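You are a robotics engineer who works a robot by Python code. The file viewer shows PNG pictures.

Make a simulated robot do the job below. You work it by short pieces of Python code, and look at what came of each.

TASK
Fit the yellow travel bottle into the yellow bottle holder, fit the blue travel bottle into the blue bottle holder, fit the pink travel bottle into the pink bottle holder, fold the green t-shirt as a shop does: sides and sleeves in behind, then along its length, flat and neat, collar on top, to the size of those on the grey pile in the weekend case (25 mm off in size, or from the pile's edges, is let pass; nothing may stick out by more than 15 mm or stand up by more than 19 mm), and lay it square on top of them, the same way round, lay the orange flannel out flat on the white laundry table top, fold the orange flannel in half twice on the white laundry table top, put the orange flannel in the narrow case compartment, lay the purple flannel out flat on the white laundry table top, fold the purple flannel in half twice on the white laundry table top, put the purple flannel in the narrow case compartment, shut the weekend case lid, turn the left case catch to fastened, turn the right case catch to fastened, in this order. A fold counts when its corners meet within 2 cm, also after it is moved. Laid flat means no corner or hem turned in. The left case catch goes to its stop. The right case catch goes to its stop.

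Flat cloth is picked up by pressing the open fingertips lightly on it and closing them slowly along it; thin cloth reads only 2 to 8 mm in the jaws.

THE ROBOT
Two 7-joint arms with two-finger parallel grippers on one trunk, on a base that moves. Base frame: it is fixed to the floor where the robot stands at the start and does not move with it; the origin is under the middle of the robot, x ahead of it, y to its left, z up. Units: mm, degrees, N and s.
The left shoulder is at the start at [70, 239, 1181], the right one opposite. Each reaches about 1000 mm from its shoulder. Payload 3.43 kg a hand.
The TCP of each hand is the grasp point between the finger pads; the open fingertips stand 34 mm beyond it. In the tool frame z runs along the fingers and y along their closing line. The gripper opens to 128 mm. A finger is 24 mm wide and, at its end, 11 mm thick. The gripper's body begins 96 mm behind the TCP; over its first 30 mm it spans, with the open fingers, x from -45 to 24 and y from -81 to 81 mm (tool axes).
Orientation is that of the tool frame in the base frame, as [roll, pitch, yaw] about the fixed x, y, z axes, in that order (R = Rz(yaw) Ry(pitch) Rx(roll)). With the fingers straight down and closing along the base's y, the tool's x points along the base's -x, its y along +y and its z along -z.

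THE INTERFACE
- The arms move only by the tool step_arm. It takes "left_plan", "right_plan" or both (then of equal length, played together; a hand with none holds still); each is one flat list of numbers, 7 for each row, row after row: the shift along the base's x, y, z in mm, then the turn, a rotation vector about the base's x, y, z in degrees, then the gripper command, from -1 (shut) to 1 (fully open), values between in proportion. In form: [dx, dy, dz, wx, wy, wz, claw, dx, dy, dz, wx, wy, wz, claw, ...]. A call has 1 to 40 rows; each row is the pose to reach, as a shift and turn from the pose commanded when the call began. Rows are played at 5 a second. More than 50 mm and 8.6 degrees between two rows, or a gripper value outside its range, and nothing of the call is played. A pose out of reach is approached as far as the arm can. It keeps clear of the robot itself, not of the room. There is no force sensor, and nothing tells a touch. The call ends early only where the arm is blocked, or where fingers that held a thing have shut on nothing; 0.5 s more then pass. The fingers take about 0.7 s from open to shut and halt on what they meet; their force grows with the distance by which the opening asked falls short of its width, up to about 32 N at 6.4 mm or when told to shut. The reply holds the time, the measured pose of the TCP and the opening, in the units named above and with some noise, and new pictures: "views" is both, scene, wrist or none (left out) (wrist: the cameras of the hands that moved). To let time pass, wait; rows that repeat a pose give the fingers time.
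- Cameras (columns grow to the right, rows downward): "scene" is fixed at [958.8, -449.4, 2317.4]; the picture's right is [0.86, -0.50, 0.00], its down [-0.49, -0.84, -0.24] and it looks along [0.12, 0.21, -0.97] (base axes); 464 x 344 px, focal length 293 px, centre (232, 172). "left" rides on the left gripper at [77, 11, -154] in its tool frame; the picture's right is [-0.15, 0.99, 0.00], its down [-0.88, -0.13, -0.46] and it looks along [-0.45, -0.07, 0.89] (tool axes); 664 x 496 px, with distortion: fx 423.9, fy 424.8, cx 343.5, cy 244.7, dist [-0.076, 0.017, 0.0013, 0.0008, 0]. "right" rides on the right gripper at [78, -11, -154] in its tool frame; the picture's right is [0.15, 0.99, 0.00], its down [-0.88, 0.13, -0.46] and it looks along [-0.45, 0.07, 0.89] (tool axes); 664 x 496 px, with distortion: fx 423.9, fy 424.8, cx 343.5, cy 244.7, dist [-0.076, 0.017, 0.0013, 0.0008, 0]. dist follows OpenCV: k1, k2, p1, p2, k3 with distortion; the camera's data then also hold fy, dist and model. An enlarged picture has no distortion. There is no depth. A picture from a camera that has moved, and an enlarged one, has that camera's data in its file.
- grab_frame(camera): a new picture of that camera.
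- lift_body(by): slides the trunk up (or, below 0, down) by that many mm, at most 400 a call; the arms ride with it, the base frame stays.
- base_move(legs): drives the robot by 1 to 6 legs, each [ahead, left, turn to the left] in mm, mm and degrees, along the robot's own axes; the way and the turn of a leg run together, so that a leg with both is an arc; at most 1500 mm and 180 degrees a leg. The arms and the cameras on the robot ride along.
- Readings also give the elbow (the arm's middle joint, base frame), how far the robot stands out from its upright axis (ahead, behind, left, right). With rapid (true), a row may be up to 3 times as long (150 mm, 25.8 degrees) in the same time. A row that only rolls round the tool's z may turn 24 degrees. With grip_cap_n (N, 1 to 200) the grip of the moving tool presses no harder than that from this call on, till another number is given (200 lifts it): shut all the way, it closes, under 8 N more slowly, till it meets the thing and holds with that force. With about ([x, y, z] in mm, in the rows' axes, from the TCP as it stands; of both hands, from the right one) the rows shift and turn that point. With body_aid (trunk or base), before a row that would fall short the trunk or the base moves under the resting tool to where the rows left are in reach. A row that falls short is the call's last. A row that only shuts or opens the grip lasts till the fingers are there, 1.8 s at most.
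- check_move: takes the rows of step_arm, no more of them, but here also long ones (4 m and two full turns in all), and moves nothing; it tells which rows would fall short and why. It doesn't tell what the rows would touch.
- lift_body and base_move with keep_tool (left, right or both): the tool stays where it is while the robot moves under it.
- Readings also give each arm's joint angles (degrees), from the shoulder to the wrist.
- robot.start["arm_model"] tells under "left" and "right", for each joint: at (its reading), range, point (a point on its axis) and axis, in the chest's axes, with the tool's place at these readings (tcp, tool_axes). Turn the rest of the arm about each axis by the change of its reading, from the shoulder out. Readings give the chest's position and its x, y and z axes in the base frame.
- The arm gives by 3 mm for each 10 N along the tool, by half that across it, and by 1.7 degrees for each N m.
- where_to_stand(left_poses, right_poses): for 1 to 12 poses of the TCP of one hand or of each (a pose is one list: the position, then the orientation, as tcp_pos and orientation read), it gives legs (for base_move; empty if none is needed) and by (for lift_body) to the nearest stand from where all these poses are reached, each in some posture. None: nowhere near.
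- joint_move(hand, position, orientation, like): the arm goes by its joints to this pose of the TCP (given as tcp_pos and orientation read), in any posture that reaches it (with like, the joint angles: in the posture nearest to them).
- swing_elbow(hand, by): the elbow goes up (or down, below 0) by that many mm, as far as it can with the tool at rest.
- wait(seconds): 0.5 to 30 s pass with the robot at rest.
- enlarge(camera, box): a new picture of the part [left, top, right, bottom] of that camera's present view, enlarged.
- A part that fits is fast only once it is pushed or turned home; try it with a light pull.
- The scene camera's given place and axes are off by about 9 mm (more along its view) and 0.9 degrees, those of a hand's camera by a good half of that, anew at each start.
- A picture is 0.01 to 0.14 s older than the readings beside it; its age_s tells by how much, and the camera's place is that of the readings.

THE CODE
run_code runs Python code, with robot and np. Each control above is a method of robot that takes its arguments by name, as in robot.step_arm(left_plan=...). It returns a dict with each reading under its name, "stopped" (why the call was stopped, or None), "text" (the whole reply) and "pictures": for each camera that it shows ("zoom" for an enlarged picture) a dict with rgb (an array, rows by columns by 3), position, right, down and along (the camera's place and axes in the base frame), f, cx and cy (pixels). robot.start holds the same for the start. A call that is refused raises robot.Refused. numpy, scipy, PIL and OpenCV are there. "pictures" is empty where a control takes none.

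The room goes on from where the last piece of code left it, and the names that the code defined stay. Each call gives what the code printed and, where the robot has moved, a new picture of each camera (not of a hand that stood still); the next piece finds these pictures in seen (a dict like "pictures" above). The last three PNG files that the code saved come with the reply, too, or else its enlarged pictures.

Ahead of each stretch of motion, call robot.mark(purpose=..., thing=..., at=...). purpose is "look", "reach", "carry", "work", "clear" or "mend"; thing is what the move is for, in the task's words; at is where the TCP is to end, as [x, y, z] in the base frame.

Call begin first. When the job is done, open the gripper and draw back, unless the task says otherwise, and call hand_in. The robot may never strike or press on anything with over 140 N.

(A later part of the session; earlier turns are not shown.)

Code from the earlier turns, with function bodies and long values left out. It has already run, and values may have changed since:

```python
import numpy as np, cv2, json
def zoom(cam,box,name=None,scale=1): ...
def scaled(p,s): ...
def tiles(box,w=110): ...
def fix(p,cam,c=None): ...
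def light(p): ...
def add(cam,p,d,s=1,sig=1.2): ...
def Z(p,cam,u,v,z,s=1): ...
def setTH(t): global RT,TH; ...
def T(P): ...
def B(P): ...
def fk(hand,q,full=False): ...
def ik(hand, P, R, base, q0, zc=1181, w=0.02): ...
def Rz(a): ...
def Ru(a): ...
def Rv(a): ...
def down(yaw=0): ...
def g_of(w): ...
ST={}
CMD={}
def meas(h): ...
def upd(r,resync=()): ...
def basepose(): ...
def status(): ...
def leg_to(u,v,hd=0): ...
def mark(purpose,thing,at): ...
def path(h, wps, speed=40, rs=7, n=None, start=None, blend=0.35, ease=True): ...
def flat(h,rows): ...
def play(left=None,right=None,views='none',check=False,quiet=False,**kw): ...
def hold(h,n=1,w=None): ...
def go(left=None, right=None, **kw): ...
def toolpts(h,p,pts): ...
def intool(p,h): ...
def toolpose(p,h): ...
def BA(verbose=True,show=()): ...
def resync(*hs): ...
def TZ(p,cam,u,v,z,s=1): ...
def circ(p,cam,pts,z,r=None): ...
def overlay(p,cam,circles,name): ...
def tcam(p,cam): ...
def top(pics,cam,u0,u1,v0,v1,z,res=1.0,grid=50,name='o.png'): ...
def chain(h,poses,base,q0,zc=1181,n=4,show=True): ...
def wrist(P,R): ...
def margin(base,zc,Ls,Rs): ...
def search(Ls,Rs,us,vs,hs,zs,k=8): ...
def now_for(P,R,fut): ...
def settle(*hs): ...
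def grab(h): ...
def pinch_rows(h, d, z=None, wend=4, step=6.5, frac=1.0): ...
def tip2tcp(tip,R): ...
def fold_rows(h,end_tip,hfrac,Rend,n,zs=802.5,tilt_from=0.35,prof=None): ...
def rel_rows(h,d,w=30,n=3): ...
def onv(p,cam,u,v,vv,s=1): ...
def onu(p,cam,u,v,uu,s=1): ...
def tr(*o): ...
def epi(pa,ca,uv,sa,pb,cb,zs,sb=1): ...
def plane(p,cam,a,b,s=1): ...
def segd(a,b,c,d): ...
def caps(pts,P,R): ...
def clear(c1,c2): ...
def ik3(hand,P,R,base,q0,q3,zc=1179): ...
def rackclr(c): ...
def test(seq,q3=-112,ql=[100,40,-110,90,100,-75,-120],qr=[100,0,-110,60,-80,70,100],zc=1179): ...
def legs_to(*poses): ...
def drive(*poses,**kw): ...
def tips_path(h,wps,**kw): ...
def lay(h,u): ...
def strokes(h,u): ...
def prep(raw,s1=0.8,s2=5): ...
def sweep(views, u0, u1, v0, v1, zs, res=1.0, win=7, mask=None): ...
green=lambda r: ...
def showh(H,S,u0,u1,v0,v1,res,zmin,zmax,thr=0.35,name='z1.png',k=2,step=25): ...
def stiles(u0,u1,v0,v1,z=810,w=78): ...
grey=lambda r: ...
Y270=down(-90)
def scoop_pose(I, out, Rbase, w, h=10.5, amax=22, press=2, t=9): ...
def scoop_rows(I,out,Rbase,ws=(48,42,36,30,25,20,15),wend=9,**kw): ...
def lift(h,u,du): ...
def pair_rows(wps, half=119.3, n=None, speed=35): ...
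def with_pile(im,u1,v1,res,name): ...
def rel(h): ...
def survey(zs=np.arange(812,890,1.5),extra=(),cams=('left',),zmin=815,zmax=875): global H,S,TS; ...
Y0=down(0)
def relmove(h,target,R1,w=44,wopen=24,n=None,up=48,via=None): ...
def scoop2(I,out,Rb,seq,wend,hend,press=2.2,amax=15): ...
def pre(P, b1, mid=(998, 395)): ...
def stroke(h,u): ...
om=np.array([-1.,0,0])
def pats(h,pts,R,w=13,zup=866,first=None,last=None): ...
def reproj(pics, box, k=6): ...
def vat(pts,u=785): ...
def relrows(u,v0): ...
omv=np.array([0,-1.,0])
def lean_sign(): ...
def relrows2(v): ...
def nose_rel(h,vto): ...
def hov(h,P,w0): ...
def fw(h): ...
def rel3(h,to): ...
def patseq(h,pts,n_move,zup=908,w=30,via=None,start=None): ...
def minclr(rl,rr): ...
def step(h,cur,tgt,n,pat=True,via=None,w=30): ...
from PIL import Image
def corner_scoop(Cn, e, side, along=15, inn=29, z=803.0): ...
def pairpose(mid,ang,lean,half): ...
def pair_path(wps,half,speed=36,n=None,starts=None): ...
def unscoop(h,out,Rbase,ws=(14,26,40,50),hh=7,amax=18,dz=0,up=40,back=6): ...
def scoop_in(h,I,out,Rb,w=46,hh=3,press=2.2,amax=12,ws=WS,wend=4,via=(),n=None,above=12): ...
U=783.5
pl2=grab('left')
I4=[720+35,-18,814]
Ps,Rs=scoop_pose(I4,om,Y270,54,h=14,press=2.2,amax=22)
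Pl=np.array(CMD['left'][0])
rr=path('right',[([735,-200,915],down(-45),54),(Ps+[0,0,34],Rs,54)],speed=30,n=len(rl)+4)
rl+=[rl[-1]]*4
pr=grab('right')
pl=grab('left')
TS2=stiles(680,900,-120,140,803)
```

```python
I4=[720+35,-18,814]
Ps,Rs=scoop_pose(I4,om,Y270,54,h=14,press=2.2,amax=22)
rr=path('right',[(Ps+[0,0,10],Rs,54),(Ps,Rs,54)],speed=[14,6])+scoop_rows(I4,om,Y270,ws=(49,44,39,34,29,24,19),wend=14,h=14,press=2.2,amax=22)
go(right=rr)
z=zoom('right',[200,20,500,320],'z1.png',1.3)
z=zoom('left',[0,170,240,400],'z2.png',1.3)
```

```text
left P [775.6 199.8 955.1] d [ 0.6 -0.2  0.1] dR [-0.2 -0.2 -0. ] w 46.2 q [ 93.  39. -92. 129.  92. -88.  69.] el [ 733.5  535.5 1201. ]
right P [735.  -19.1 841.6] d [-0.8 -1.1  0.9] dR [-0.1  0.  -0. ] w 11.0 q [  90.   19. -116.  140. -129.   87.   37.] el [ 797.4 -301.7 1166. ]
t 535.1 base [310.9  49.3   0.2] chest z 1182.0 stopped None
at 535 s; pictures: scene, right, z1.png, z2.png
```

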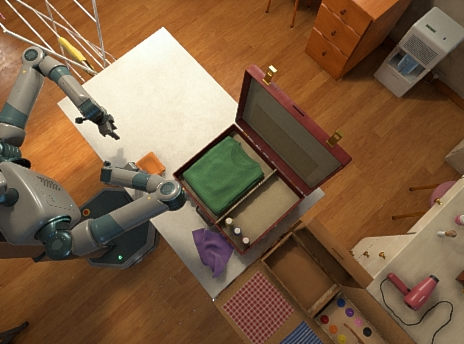

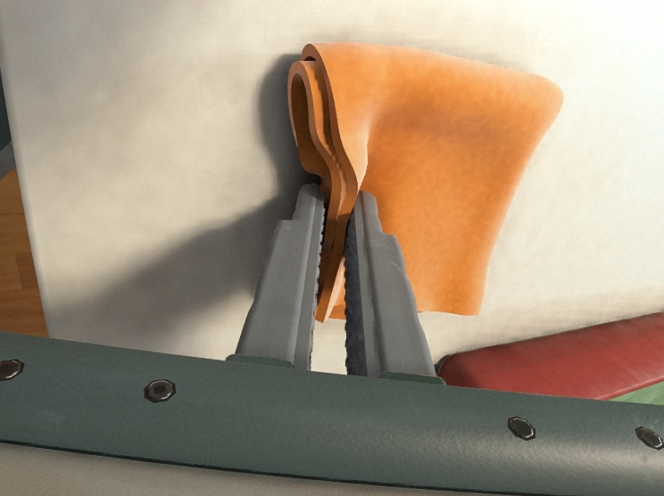

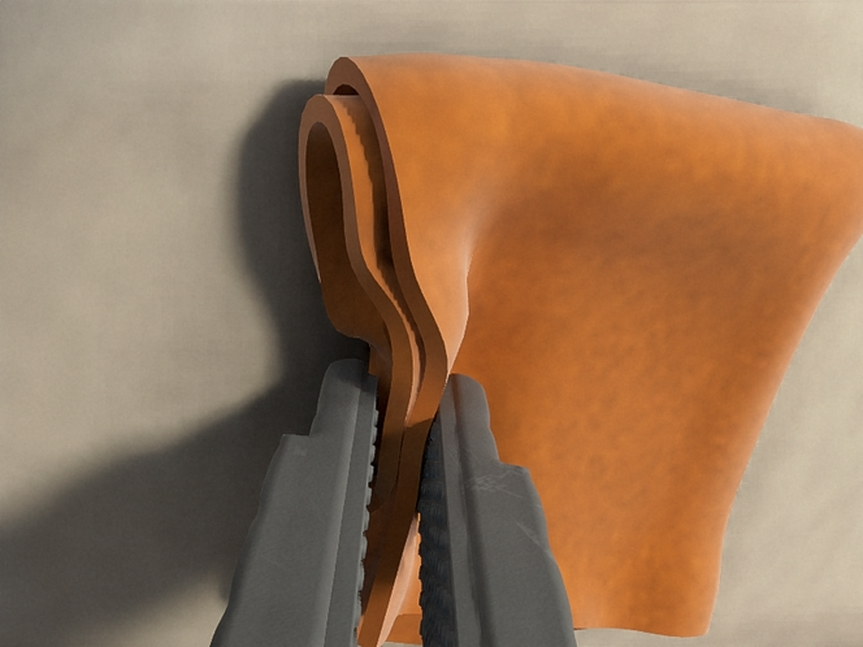

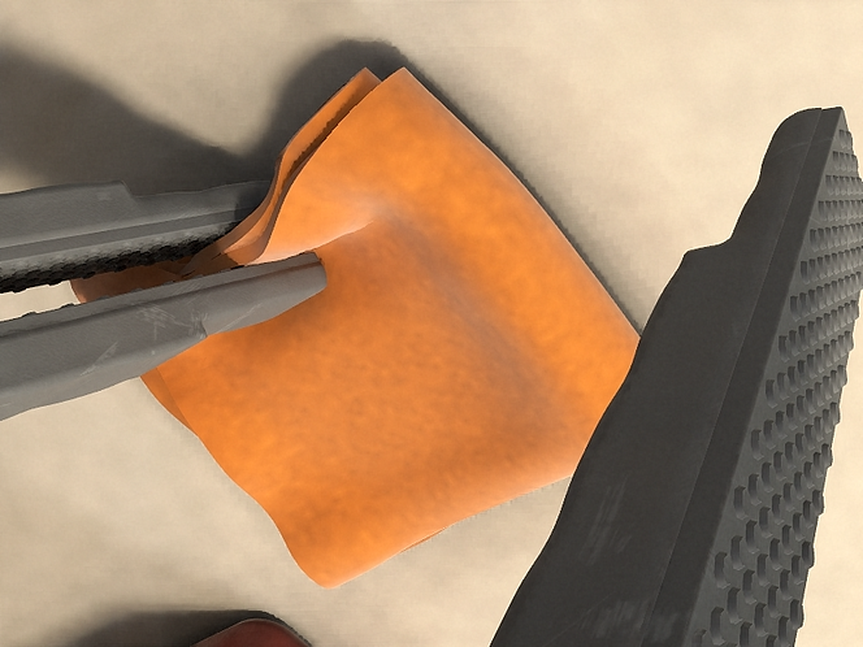

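```python
Pr=np.array(CMD['right'][0]); Rr0=CMD['right'][1]
rr=path('right',[(Pr+[16,0,50],Rv(-16)@Y270,0)],speed=14)
mark('carry','orange flannel',[1130,-565,850])
go(right=rr)
z=zoom('right',[200,20,500,320],'z1.png',1.3)
z=zoom('left',[0,150,240,400],'z2.png',1.3)
z=zoom('scene',[120,140,180,190],'z3.png',1.4)
```

```text
left P [775.7 199.8 955. ] d [ 0.7 -0.2 -0. ] dR [-0.1 -0.1 -0. ] w 46.2 q [ 93.  39. -92. 129.  92. -88.  69.] el [ 733.5  535.5 1201. ]
right P [751.7 -18.9 890.5] d [-0.1 -0.9 -0.2] dR [ 0.  -0.1  0.1] w 10.4 q [  97.   22. -111.  137. -114.   80.   29.] el [ 788.4 -323.5 1222. ]
t 536.9 base [310.8  49.3   0.2] chest z 1182.7 stopped None
at 537 s; pictures: scene, right, z1.png, z2.png, z3.png
```

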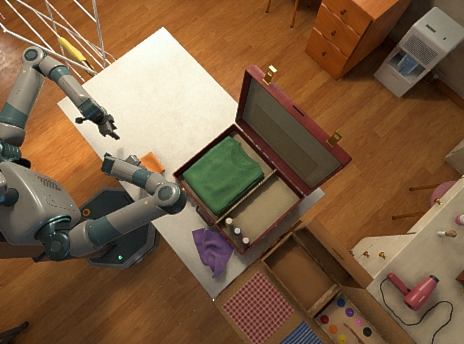

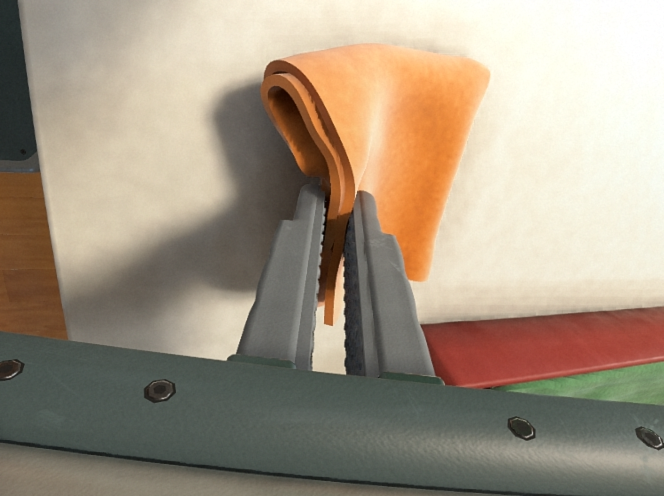

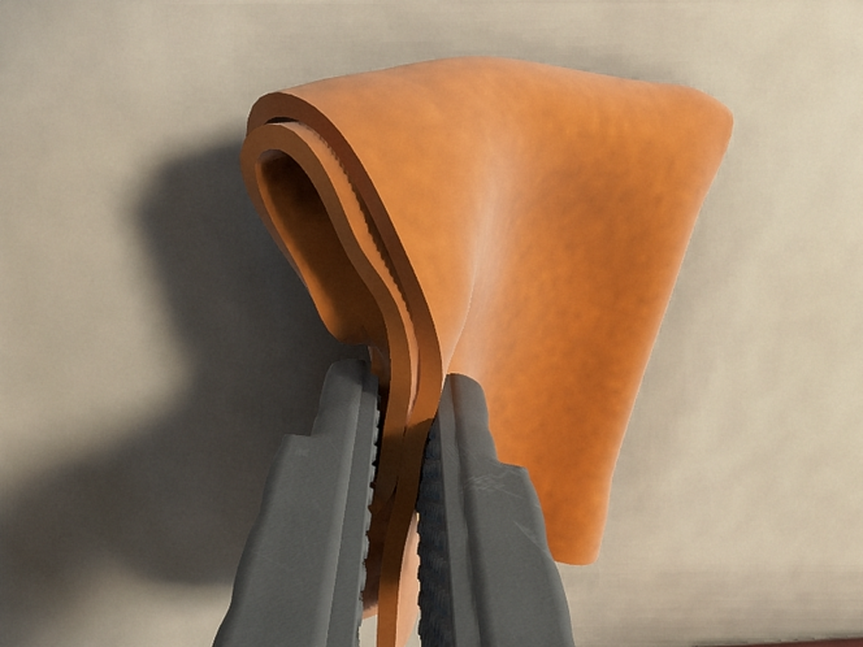

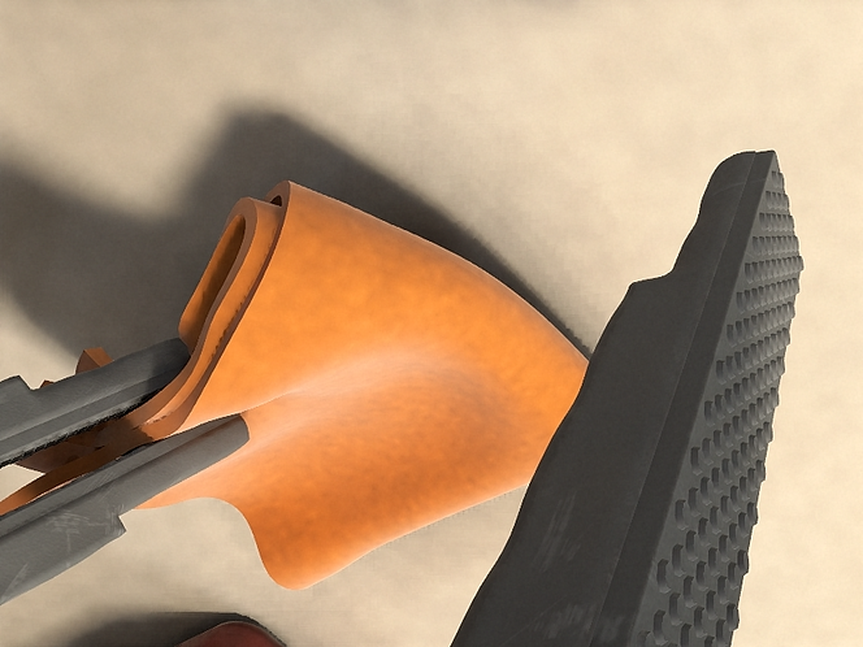

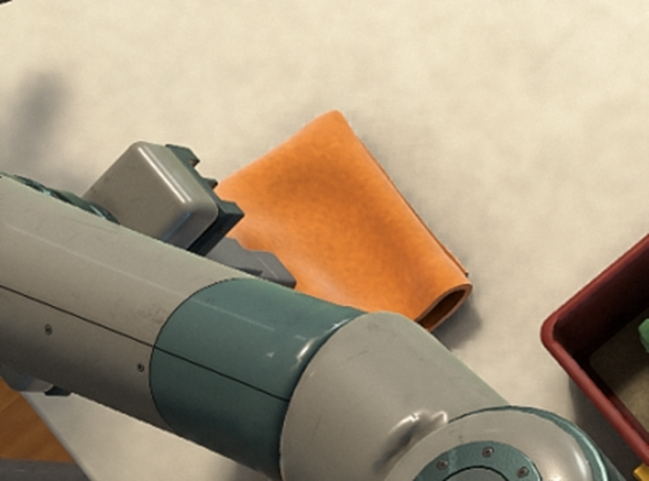

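```python
Rc=Rv(-16)@Y270
rr=tips_path('right',[([792,-18,915],Rc,0),([812,-22,980],Rc,0),([815,-26,1048],Rc,0)],speed=[20,24,28])
b=basepose(); print(minclr(hold('left',len(rr)),rr))
test([((380,-370,0),[844,-219,955],down(-20),tip2tcp(t_,R_),R_) for t_,R_ in (([884,-445,1048],Rc),([1200,-555,1020],Rc),([1215,-555,920],Rc),([1140,-555,822],Rv(-25)@Y270))],q3=-95,ql=list(ST['left_joint angles']),qr=list(ST['right_joint angles']))
```

```text
[40, 31, 37, 62, 68, 76]
   [ 96.  39. -95. 128.  93. -86.  68.] 0 [ 802.  116. 1212.] | [ 126.   26. -110.  126.  -81.   71.    5.] 0 [ 778. -766. 1409.] clr 76 rack 514
   [ 96.  39. -95. 128.  93. -86.  68.] 0 [ 802.  116. 1212.] | [ 107.   22. -110.   64.  -80.   73.  -50.] 0 [ 843. -741. 1293.] clr 320 rack 514
   [ 96.  39. -95. 128.  93. -86.  68.] 0 [ 802.  116. 1212.] | [  99.   21. -110.   62.  -85.   67.  -49.] 0 [ 858. -734. 1233.] clr 331 rack 514
   [ 96.  39. -95. 128.  93. -86.  68.] 0 [ 802.  116. 1212.] | [  91.   32. -110.   90. -114.   59.  -21.] 0 [ 831. -808. 1178.] clr 255 rack 514
at 537 s; pictures: none, as the robot has not moved
```

```python
rr=tips_path('right',[([792,-24,915],Rc,0),([812,-36,980],Rc,0),([815,-40,1050],Rc,0)],speed=[20,24,28])
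go(right=rr)
pl=grab('left'); Image.fromarray(pl['rgb']).save('z1.png')
drive((380,-370,0))
z=zoom('right',[200,20,500,320],'z2.png',1.3)
```

```text
left P [775.8 199.5 955. ] d [ 0.8 -0.5 -0. ] dR [-0.  -0.1 -0. ] w 46.2 q [ 93.  39. -92. 129.  92. -88.  69.] el [ 733.5  535.5 1201. ]
right P [ 805.4  -41.6 1082.6] d [-0.2 -1.6 -0.1] dR [ 0.1 -0.1  0.1] w 10.4 q [116.  30. -97. 128. -85.  83.   7.] el [ 730.9 -378.3 1349. ]
t 539.8 base [310.9  49.3   0.2] chest z 1183.1 stopped None
left settled [ 844.5 -221.9  955.4]
right settled [ 873.  -461.9 1082.1]
left P [ 844.7 -222.1  955.2] d [ 0.3 -0.2 -0.2] dR [0.1 0.  0. ] w 46.2 q [ 93.  39. -92. 129.  92. -88.  69.] el [ 804.6  114.5 1202. ]
right P [ 872.9 -463.2 1082.2] d [-0.1 -1.3  0.1] dR [-0.   0.1 -0. ] w 10.4 q [116.  30. -97. 128. -85.  83.   7.] el [ 797.  -799.4 1349. ]
t 543.2 base [ 380.6 -368.4   -0.2] chest z 1183.0 stopped None
at 543 s; pictures: scene, right, left, z1.png, z2.png
```

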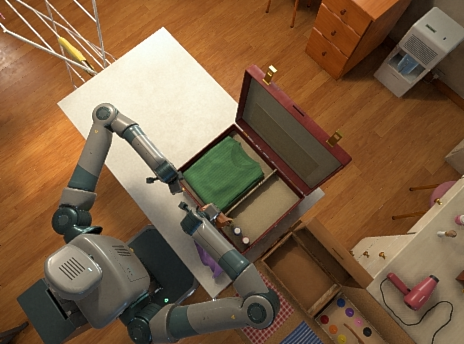

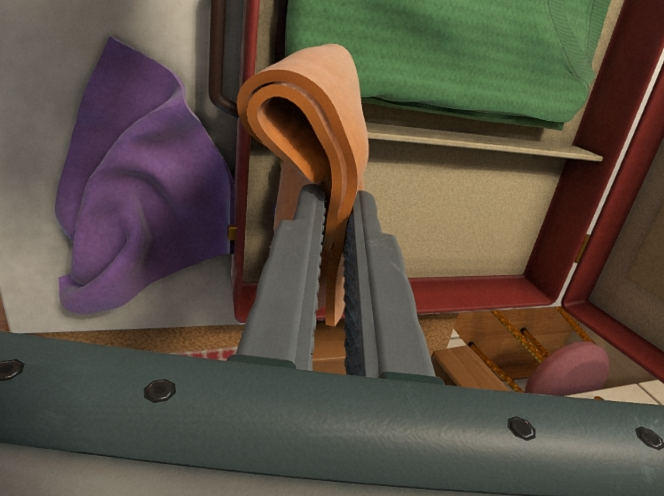

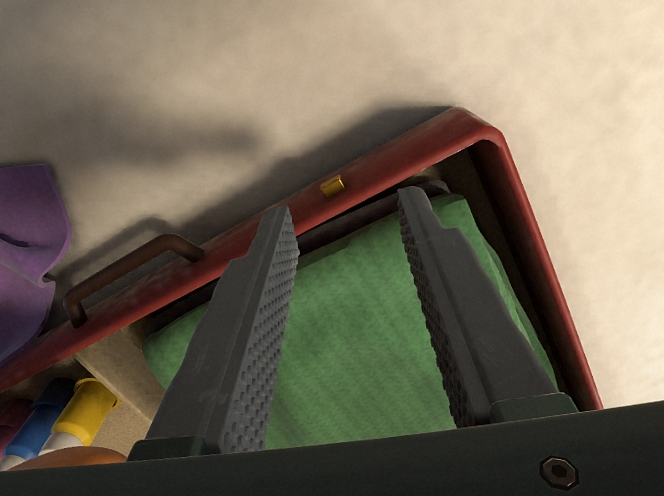

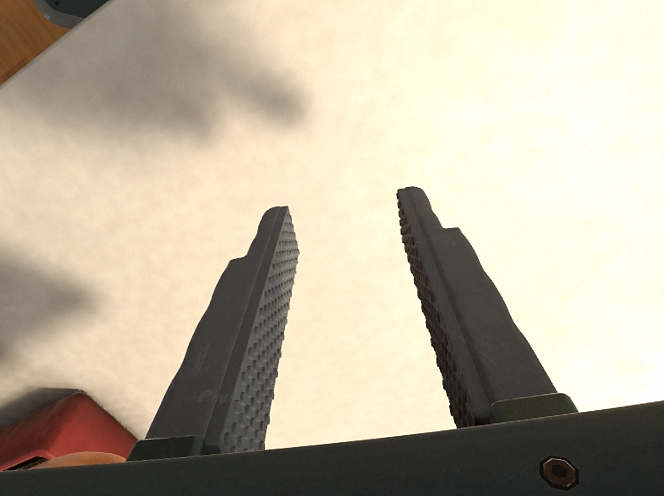

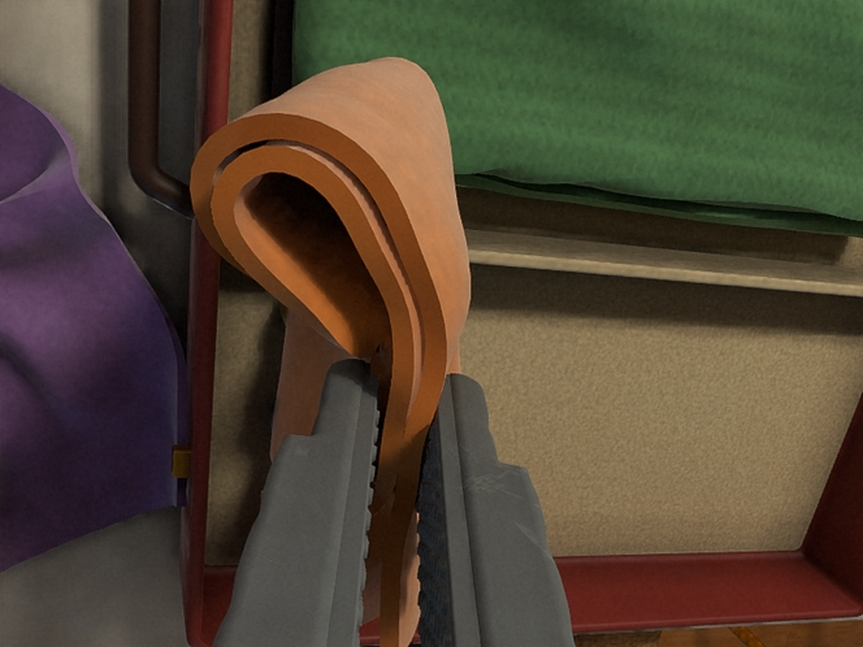

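```python
pr0=grab('right'); pl0=grab('left')
Rc=Rv(-22)@Y270
rr=tips_path('right',[([1040,-545,1036],Rv(-19)@Y270,0),([1170,-575,1000],Rc,0),([1215,-575,958],Rc,0)],speed=[34,30,18])
mark('carry','orange flannel',[1126,-575,851])
go(right=rr)
pr=grab('right')
TS2=stiles(1080,1300,-680,-440,830)
top(TS2,'scene',1050,1320,-700,-420,806,0.4,grid=20,name='z1.png')
top([pr],'right',1050,1320,-700,-420,830,0.4,grid=20,name='z2.png')
top([pr0],'right',640,900,-700,-380,805,0.4,grid=20,name='z3.png')
```

```text
left P [ 844.5 -221.9  955.3] d [-0.   0.  -0.1] dR [0. 0. 0.] w 46.2 q [ 93.  39. -92. 129.  92. -88.  69.] el [ 804.6  114.5 1201. ]
right P [1202.3 -576.1  989.5] d [ 0.  -1.1 -0. ] dR [-0.2  0.2  0.1] w 10.4 q [  98.   27. -102.   71.  -96.   70.  -44.] el [ 840.1 -779.7 1235. ]
t 547.0 base [ 380.6 -368.4   -0.2] chest z 1182.1 stopped None
at 547 s; pictures: scene, right, z1.png, z2.png, z3.png
```

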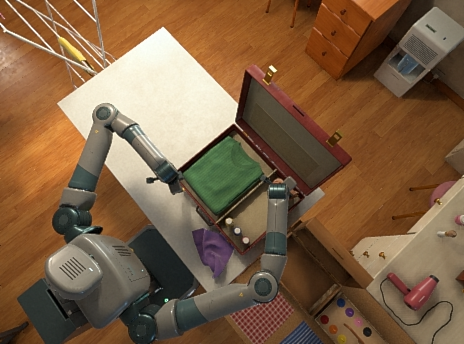

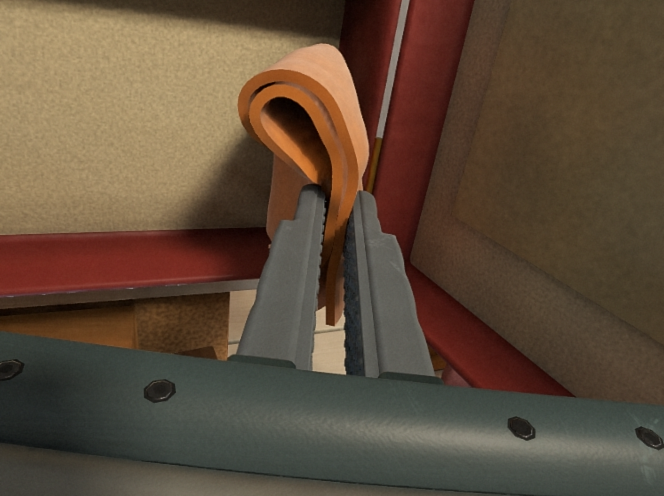

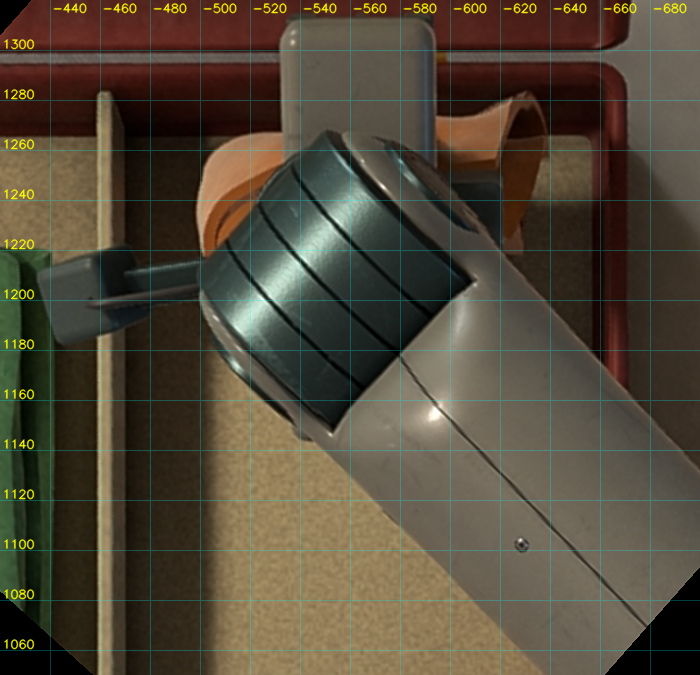

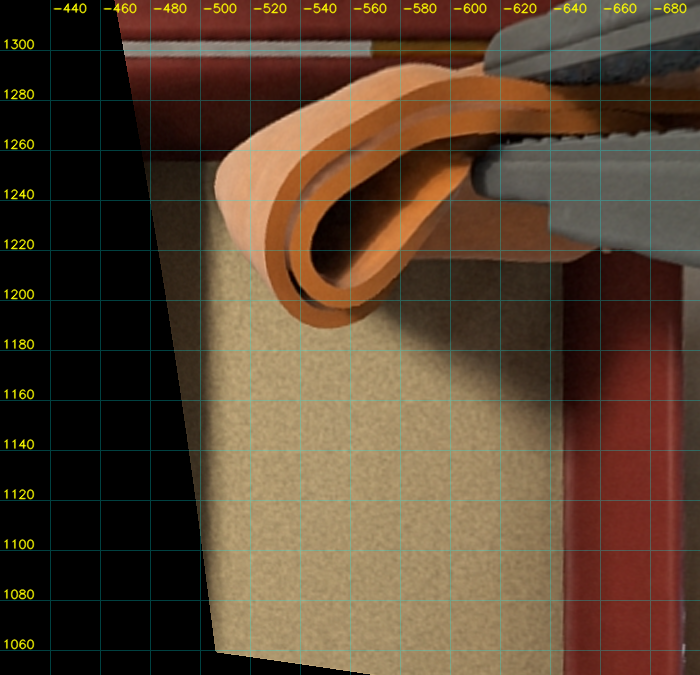

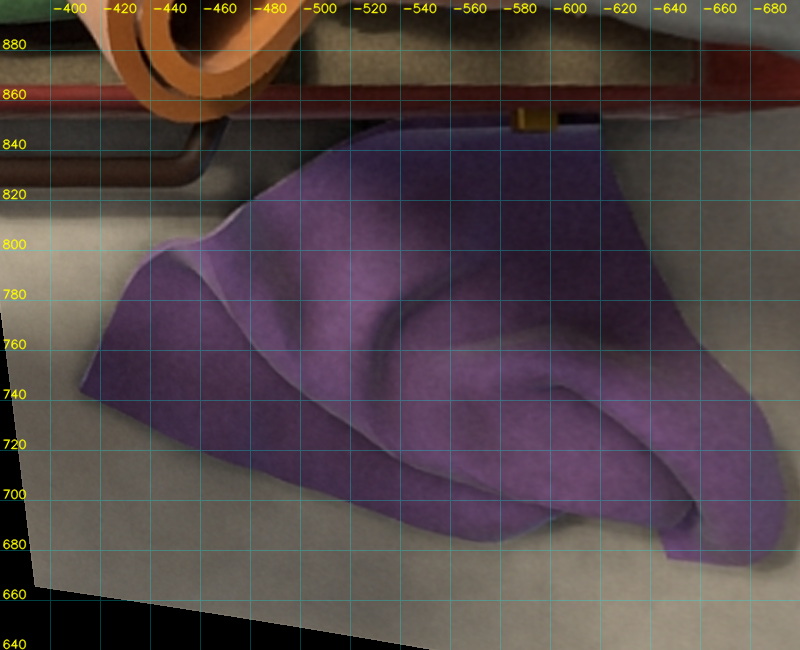

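```python
V=-575
Re=Rv(-26)@Y270
rr=tips_path('right',[([1234,V,934],Rc,0),([1238,V,913],Rc,0)],speed=12)
rr+=tips_path('right',[([1217,V,895],Rv(-24)@Y270,0),([1185,V,868],Re,0),([1153,V,841],Re,0),([1131,V,824],Re,0)],speed=[14,18,18,10],start=rr[-1])
go(right=rr)
pr=grab('right')
TS2=stiles(1060,1300,-680,-440,830)
top(TS2,'scene',1050,1320,-700,-420,815,0.4,grid=20,name='z1.png')
top([pr],'right',1050,1320,-700,-420,822,0.4,grid=20,name='z2.png')
```

```text
left P [ 844.4 -222.   955.3] d [-0.  -0.1 -0.1] dR [0.1 0.  0. ] w 46.2 q [ 93.  39. -92. 129.  91. -89.  69.] el [ 804.6  114.5 1201. ]
right P [1116.  -575.8  854.8] d [-0.1 -0.8  0.2] dR [ 0.1  0.1 -0.1] w 10.3 q [  91.   35. -109.   94. -117.   60.  -20.] el [ 815.5 -832.2 1178. ]
t 551.6 base [ 380.6 -368.4   -0.2] chest z 1184.3 stopped None
at 552 s; pictures: scene, right, z1.png, z2.png
```

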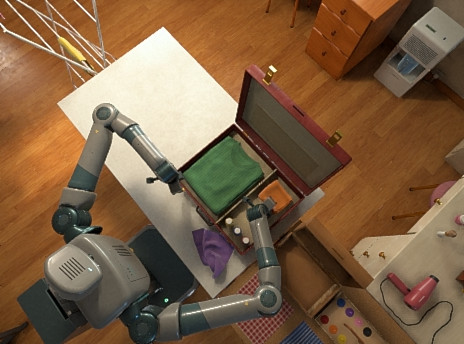

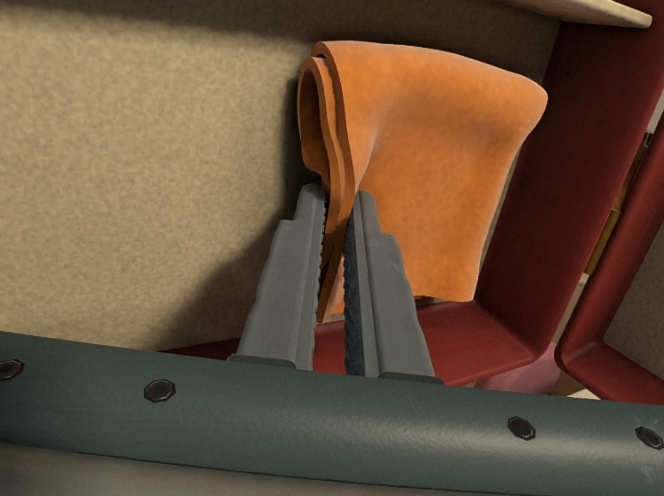

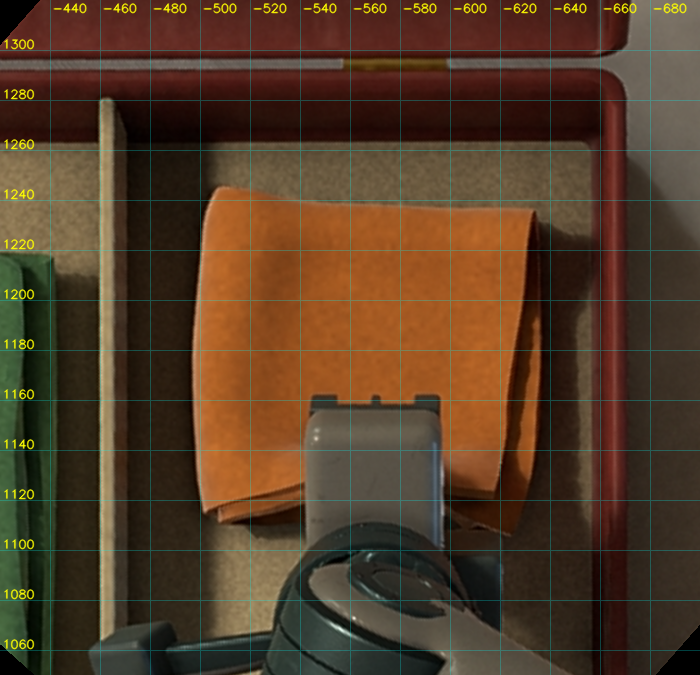

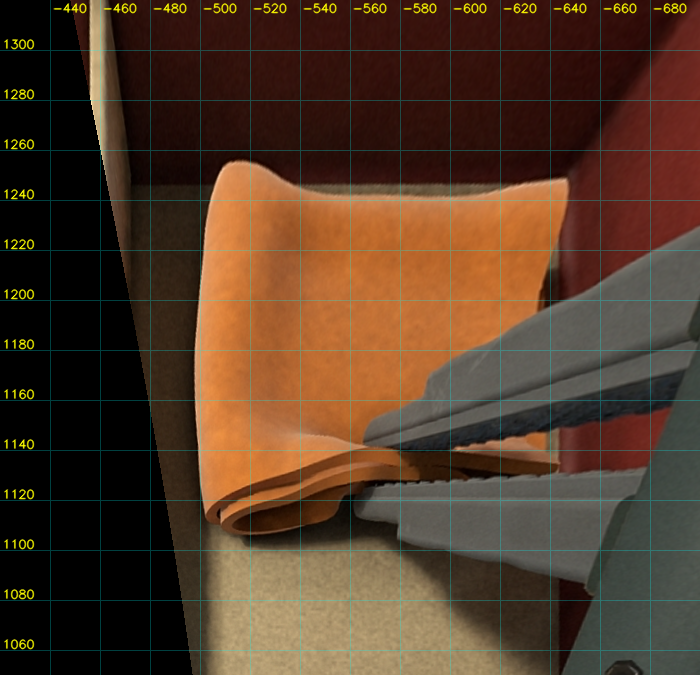

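```python
rr=tips_path('right',[([1145,V,820.5],Re,0)],n=3)
go(right=rr,quiet=True)
def unscoop(h,out,Rbase,ws=(14,26,40,50),hh=7,amax=18,dz=0,up=40,back=6,w0=5):
    P,R,_=CMD[h]; out=np.array(out,float); c=R[:,1]*np.sign(R[:,1]@out)
    I=np.array(P)+34*R[:,2]-c*w0/2+[0,0,dz]
    rows=[scoop_pose(I,out,Rbase,w,h=hh,amax=amax,press=0)+(float(w),) for w in ws]
    Pe,Re,we=rows[-1]
    if up: rows+=path(h,[(Pe+out*back+[0,0,up],Re,we)],start=rows[-1],speed=22)
    return rows
rr=unscoop('right',om,Y270,ws=(18,28,40,54),hh=12,amax=26,up=70,back=25,w0=10.5)
mark('clear','orange flannel',rr[-1][0])
go(right=rr)
pr=grab('right')
TS2=stiles(1060,1300,-680,-440,830)
top(TS2,'scene',1050,1320,-700,-420,815,0.4,grid=20,name='z1.png')
top([pr],'right',1050,1320,-700,-420,818,0.4,grid=20,name='z2.png')
z=zoom('right',[270,130,470,330],'z3.png',1.3)
```

```text
left P [ 844.7 -221.8  955.1] d [ 0.2  0.1 -0.3] dR [0. 0. 0.] w 46.2 q [ 93.  39. -92. 129.  92. -89.  69.] el [ 804.6  114.5 1200. ]
right P [1091.6 -576.1  920.9] d [-0.1 -1.1 -0.1] dR [-0.1 -0.3 -0.1] w 54.3 q [  98.   34. -106.   90.  -94.   71.  -33.] el [ 819.2 -822.7 1223. ]
t 554.9 base [ 380.6 -368.4   -0.2] chest z 1183.1 stopped None
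at 555 s; pictures: scene, right, z1.png, z2.png, z3.png
```

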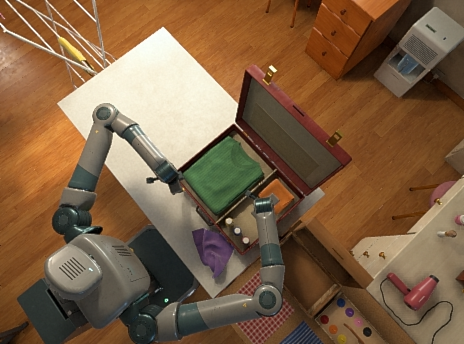

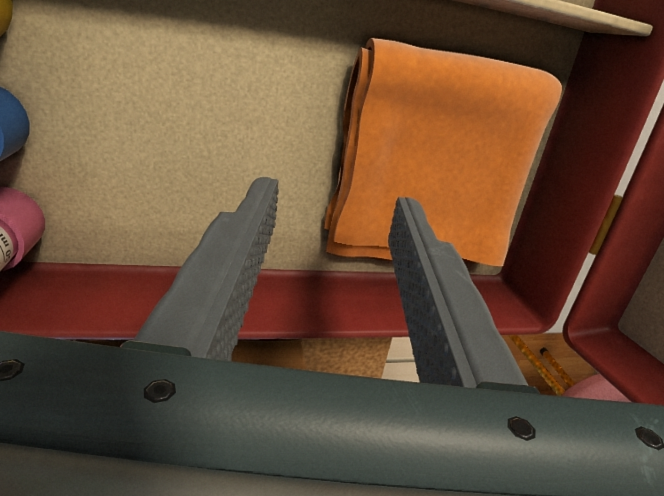

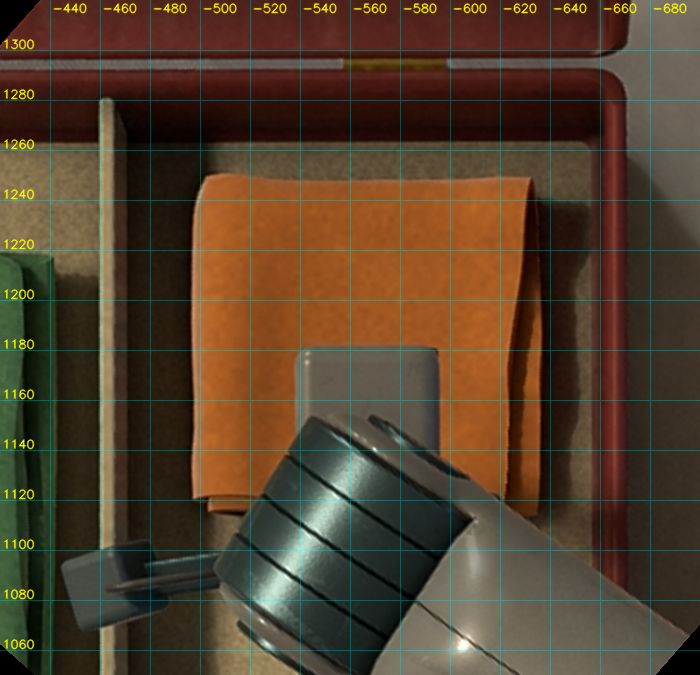

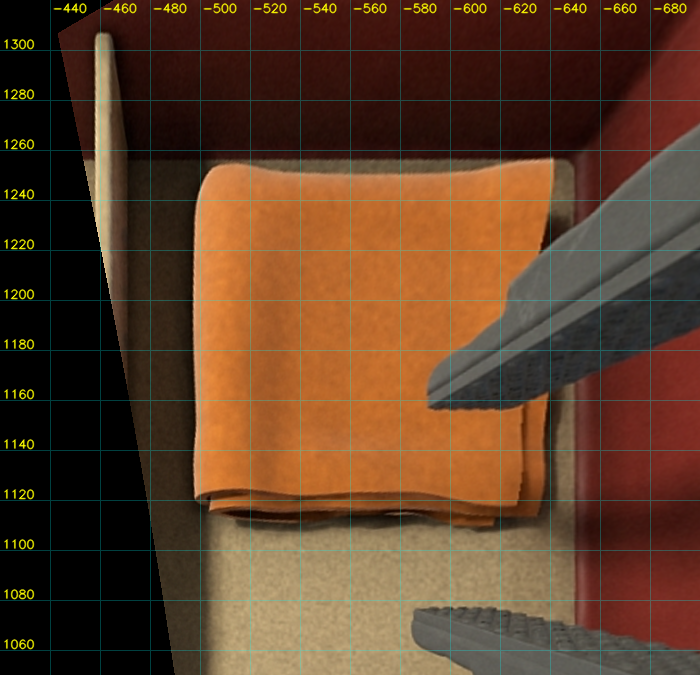

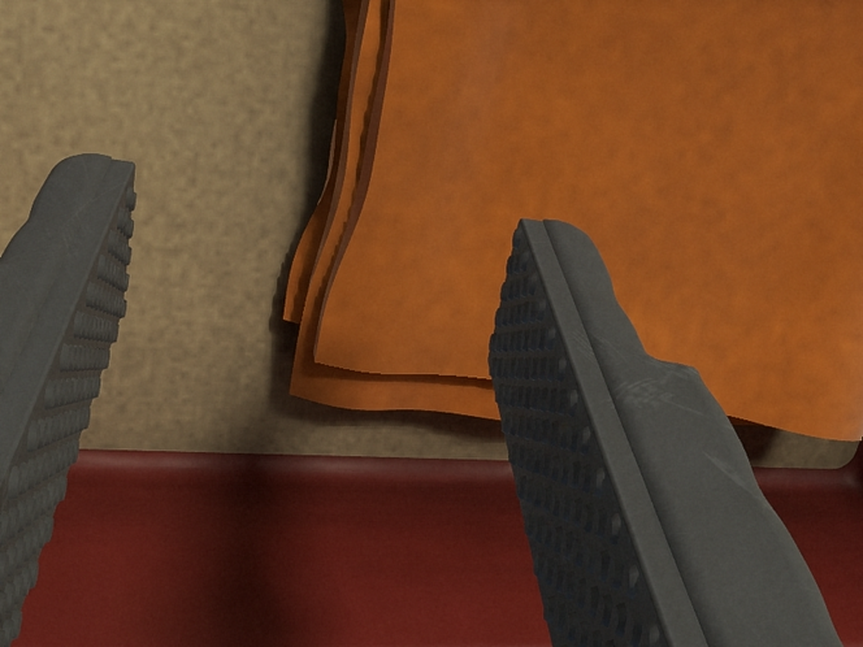

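```python
IA,outA=corner_scoop([744,-412],[0.88,-0.47],1); yawA=np.degrees(np.arctan2(outA[1],outA[0]))-90; RA=down(yawA); print(IA,outA,yawA)
P0,R0=scoop_pose(IA,outA,RA,46,h=3,press=2.2)
rl=path('left',[([790,-340,935],down(-25),46),(P0+[0,0,42],R0,46)],speed=30)
rr=path('right',[([1060,-565,965],Y270,46)],n=len(rl))
b=basepose(); print(len(rl),minclr(rl,rr))
mark('reach','purple flannel',P0)
go(left=rl,right=rr)
pl=grab('left')
top([pl],'left',690,830,-500,-370,803,0.2,grid=10,name='z1.png')
TS2=stiles(1060,1300,-680,-440,830)
top(TS2,'scene',1050,1320,-700,-420,815,0.4,grid=20,name='z2.png')
```

```text
[ 743.6 -444.6  803. ] [0.5 0.9 0. ] -28.106269820801863
10 [258, 247, 230, 217, 204]
left P [ 755.6 -422.6  875.6] d [0.4 0.2 0.1] dR [ 0.1 -0.1  0.1] w 46.2 q [ 83.   9. -97. 125.  80. -84.  88.] el [ 875.9  -95.3 1134. ]
right P [1059.9 -565.7  965. ] d [-0.1 -0.7  0. ] dR [-0.1 -0.2 -0.1] w 45.2 q [ 100.   32. -104.   86.  -82.   82.  -37.] el [ 824.7 -809.4 1247. ]
t 558.1 base [ 380.6 -368.5   -0.2] chest z 1189.2 stopped None
at 558 s; pictures: scene, right, left, z1.png, z2.png
```

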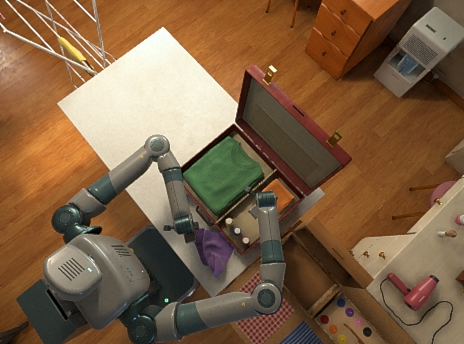

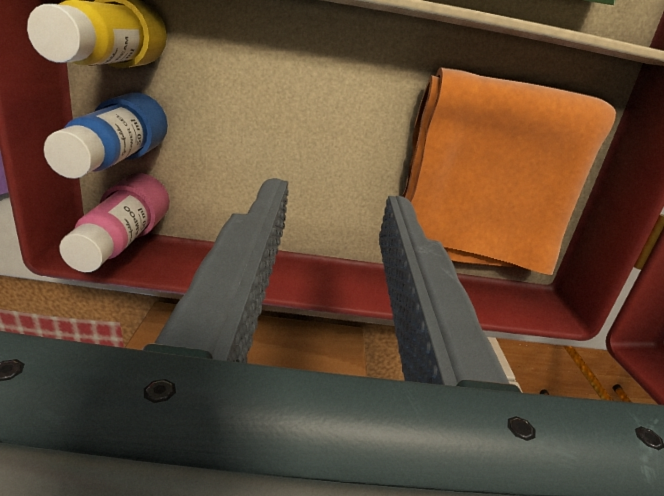

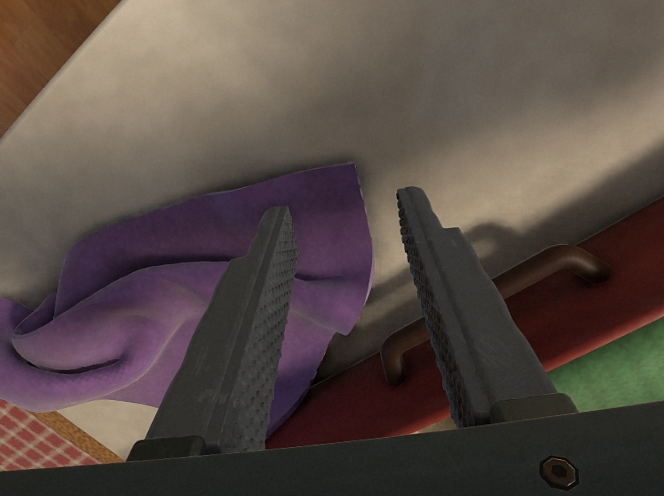

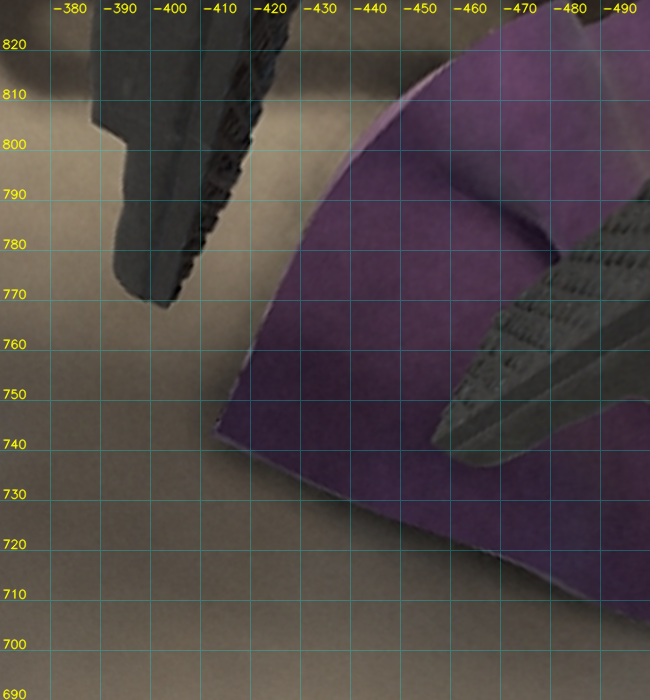

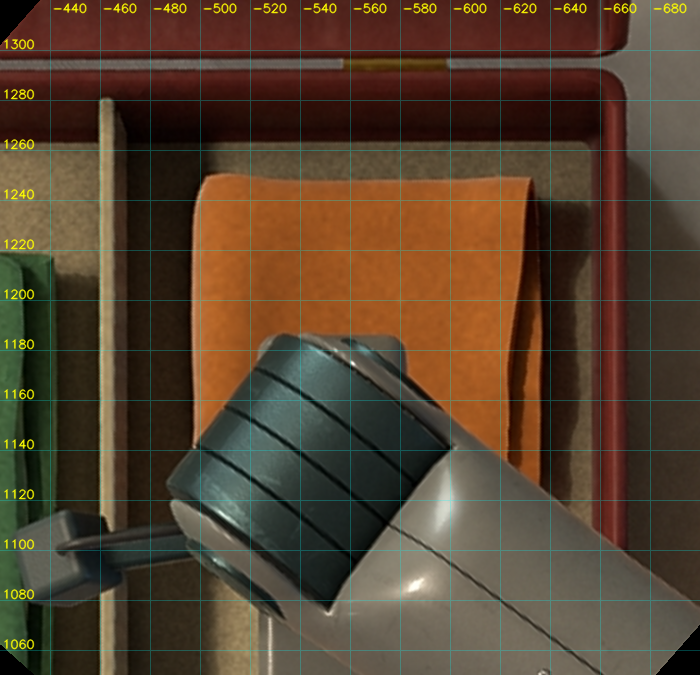

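```python
IA,outA=corner_scoop([743,-413],[0.92,-0.39],1,along=15.5); yawA=np.degrees(np.arctan2(outA[1],outA[0]))-90; RA=down(yawA)
rl=scoop_in('left',IA,outA,RA)
go(left=rl)
z=zoom('left',[220,110,460,290],'z1.png',1.0)
```

```text
left P [ 750.3 -435.   836. ] d [0.8 2.4 2.4] dR [ 0.3 -0.2 -0. ] w 4.4 q [ 76.  13. -97. 124.  73. -78.  89.] el [ 863.5  -67.7 1084. ]
right P [1059.6 -565.3  965.3] d [-0.4 -0.3  0.3] dR [-0.1 -0.2 -0.1] w 45.2 q [ 100.   32. -104.   86.  -82.   82.  -37.] el [ 824.7 -809.4 1247. ]
t 561.1 base [ 380.6 -368.4   -0.2] chest z 1189.2 stopped None
at 561 s; pictures: scene, left, z1.png
```

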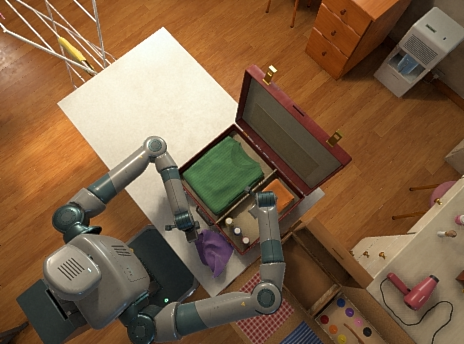

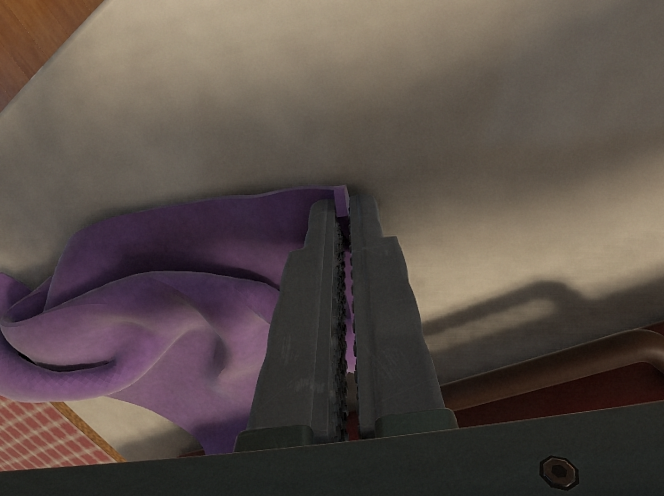

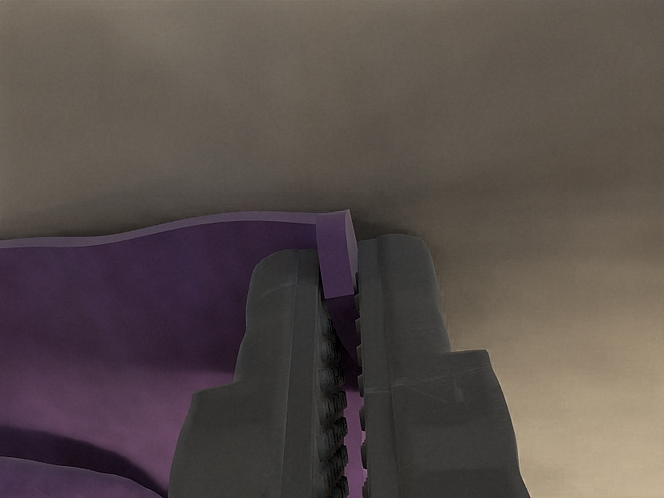

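```python
Pl=np.array(CMD['left'][0])
mark('carry','purple flannel',[730,195,860])
rl=path('left',[(Pl+[-3,10,14],None,0),([745,-330,860],down(-45),0),([765,-222,860],down(-58),0)],speed=[12,26,28])
go(left=rl)
drive((345,50,0))
pl=grab('left'); pr=grab('right')
TS=stiles(620,960,-200,260,810)
top(TS,'scene',600,980,-220,280,803,0.6,name='z1.png')
```

```text
left P [ 765.4 -221.6  859.5] d [ 0.4  0.4 -0.5] dR [0.2 0.2 0.1] w 4.2 q [  87.   38. -106.  140.   75.  -80.   46.] el [ 809.1  105.5 1164. ]
right P [1059.9 -564.6  965.3] d [-0.1  0.4  0.3] dR [-0.1 -0.2 -0.1] w 45.2 q [ 100.   32. -104.   86.  -82.   82.  -37.] el [ 824.7 -809.4 1247. ]
t 564.5 base [ 380.6 -368.4   -0.2] chest z 1190.0 stopped None
left settled [729.9 199.7 859.7]
right settled [1026.3 -141.   965.4]
left P [729.9 199.9 859.8] d [-0.   0.2  0.1] dR [ 0.  -0.1  0.1] w 4.2 q [  87.   38. -106.  140.   75.  -80.   46.] el [ 773.6  527.3 1164. ]
right P [1026.1 -141.7  965.6] d [-0.2 -0.7  0.2] dR [-0.1  0.  -0. ] w 45.2 q [ 100.   32. -104.   86.  -82.   82.  -37.] el [ 792.1 -388.2 1247. ]
t 567.5 base [347.1  50.5   0.1] chest z 1190.0 stopped None
at 568 s; pictures: scene, right, left, z1.png
```

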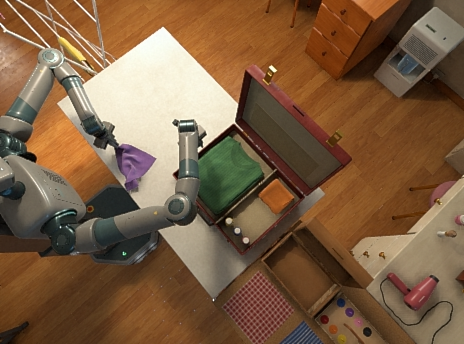

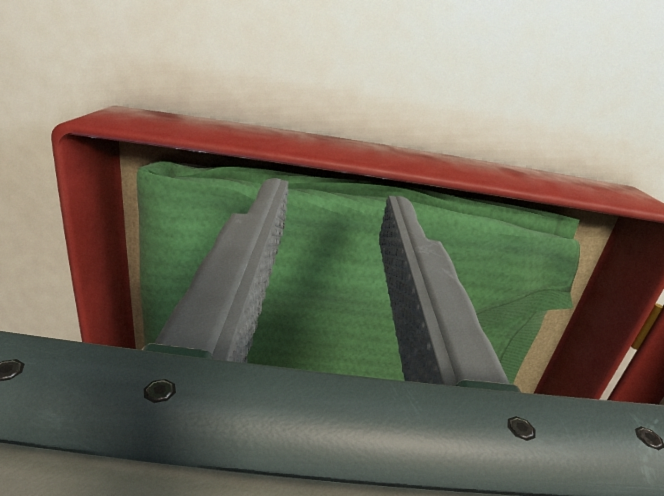

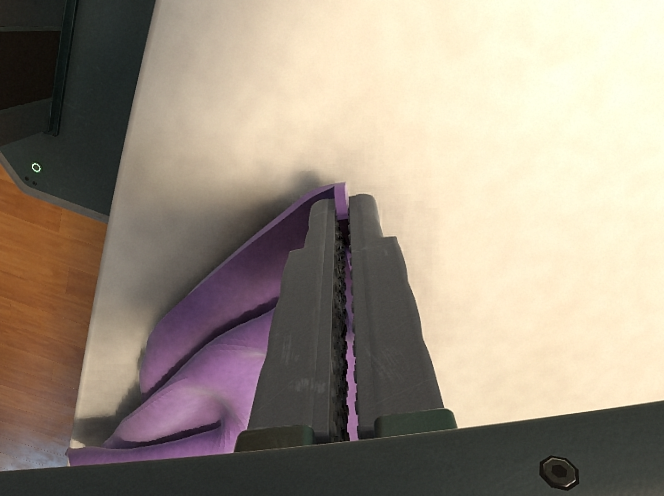

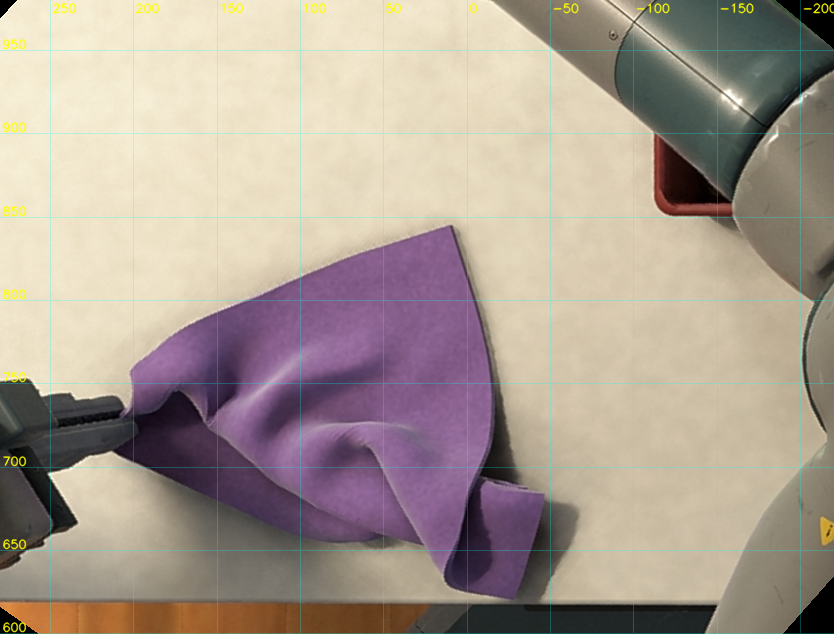

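```python
IB,outB=corner_scoop([846,8],[-0.27,0.96],-1,along=16); yawB=np.degrees(np.arctan2(outB[1],outB[0]))-90; RB=down(yawB); print(IB,outB,yawB)
P0,R0=scoop_pose(IB,outB,RB,46,h=3,press=2.2)
rr=path('right',[([930,-55,945],down(-82),46),(P0+[0,-2,40],R0,46)],speed=34)
b=basepose(); print(minclr(hold('left',len(rr)+1),rr+[(P0,R0,46)]))
mark('reach','purple flannel',P0)
go(right=rr)
pr=grab('right')
top([pr],'right',780,900,-50,90,803,0.2,grid=10,name='z1.png')
```

```text
[813.8  15.6 803. ] [ 1.   0.3 -0. ] -74.29136217098426
[305, 240, 176, 120, 70, 61]
left P [730.1 199.9 859.6] d [ 0.2  0.2 -0.1] dR [ 0.  -0.1  0.1] w 4.2 q [  87.   38. -106.  140.   75.  -80.   46.] el [ 773.6  527.3 1164. ]
right P [837.4  18.5 873.7] d [-0.3 -1.7  0.2] dR [ 0.2 -0.2 -0.2] w 45.2 q [  93.   20. -106.  113.  -91.   75.  -13.] el [ 829.4 -304.4 1203. ]
t 570.6 base [347.1  50.5   0.1] chest z 1189.8 stopped None
at 571 s; pictures: scene, right, z1.png
```

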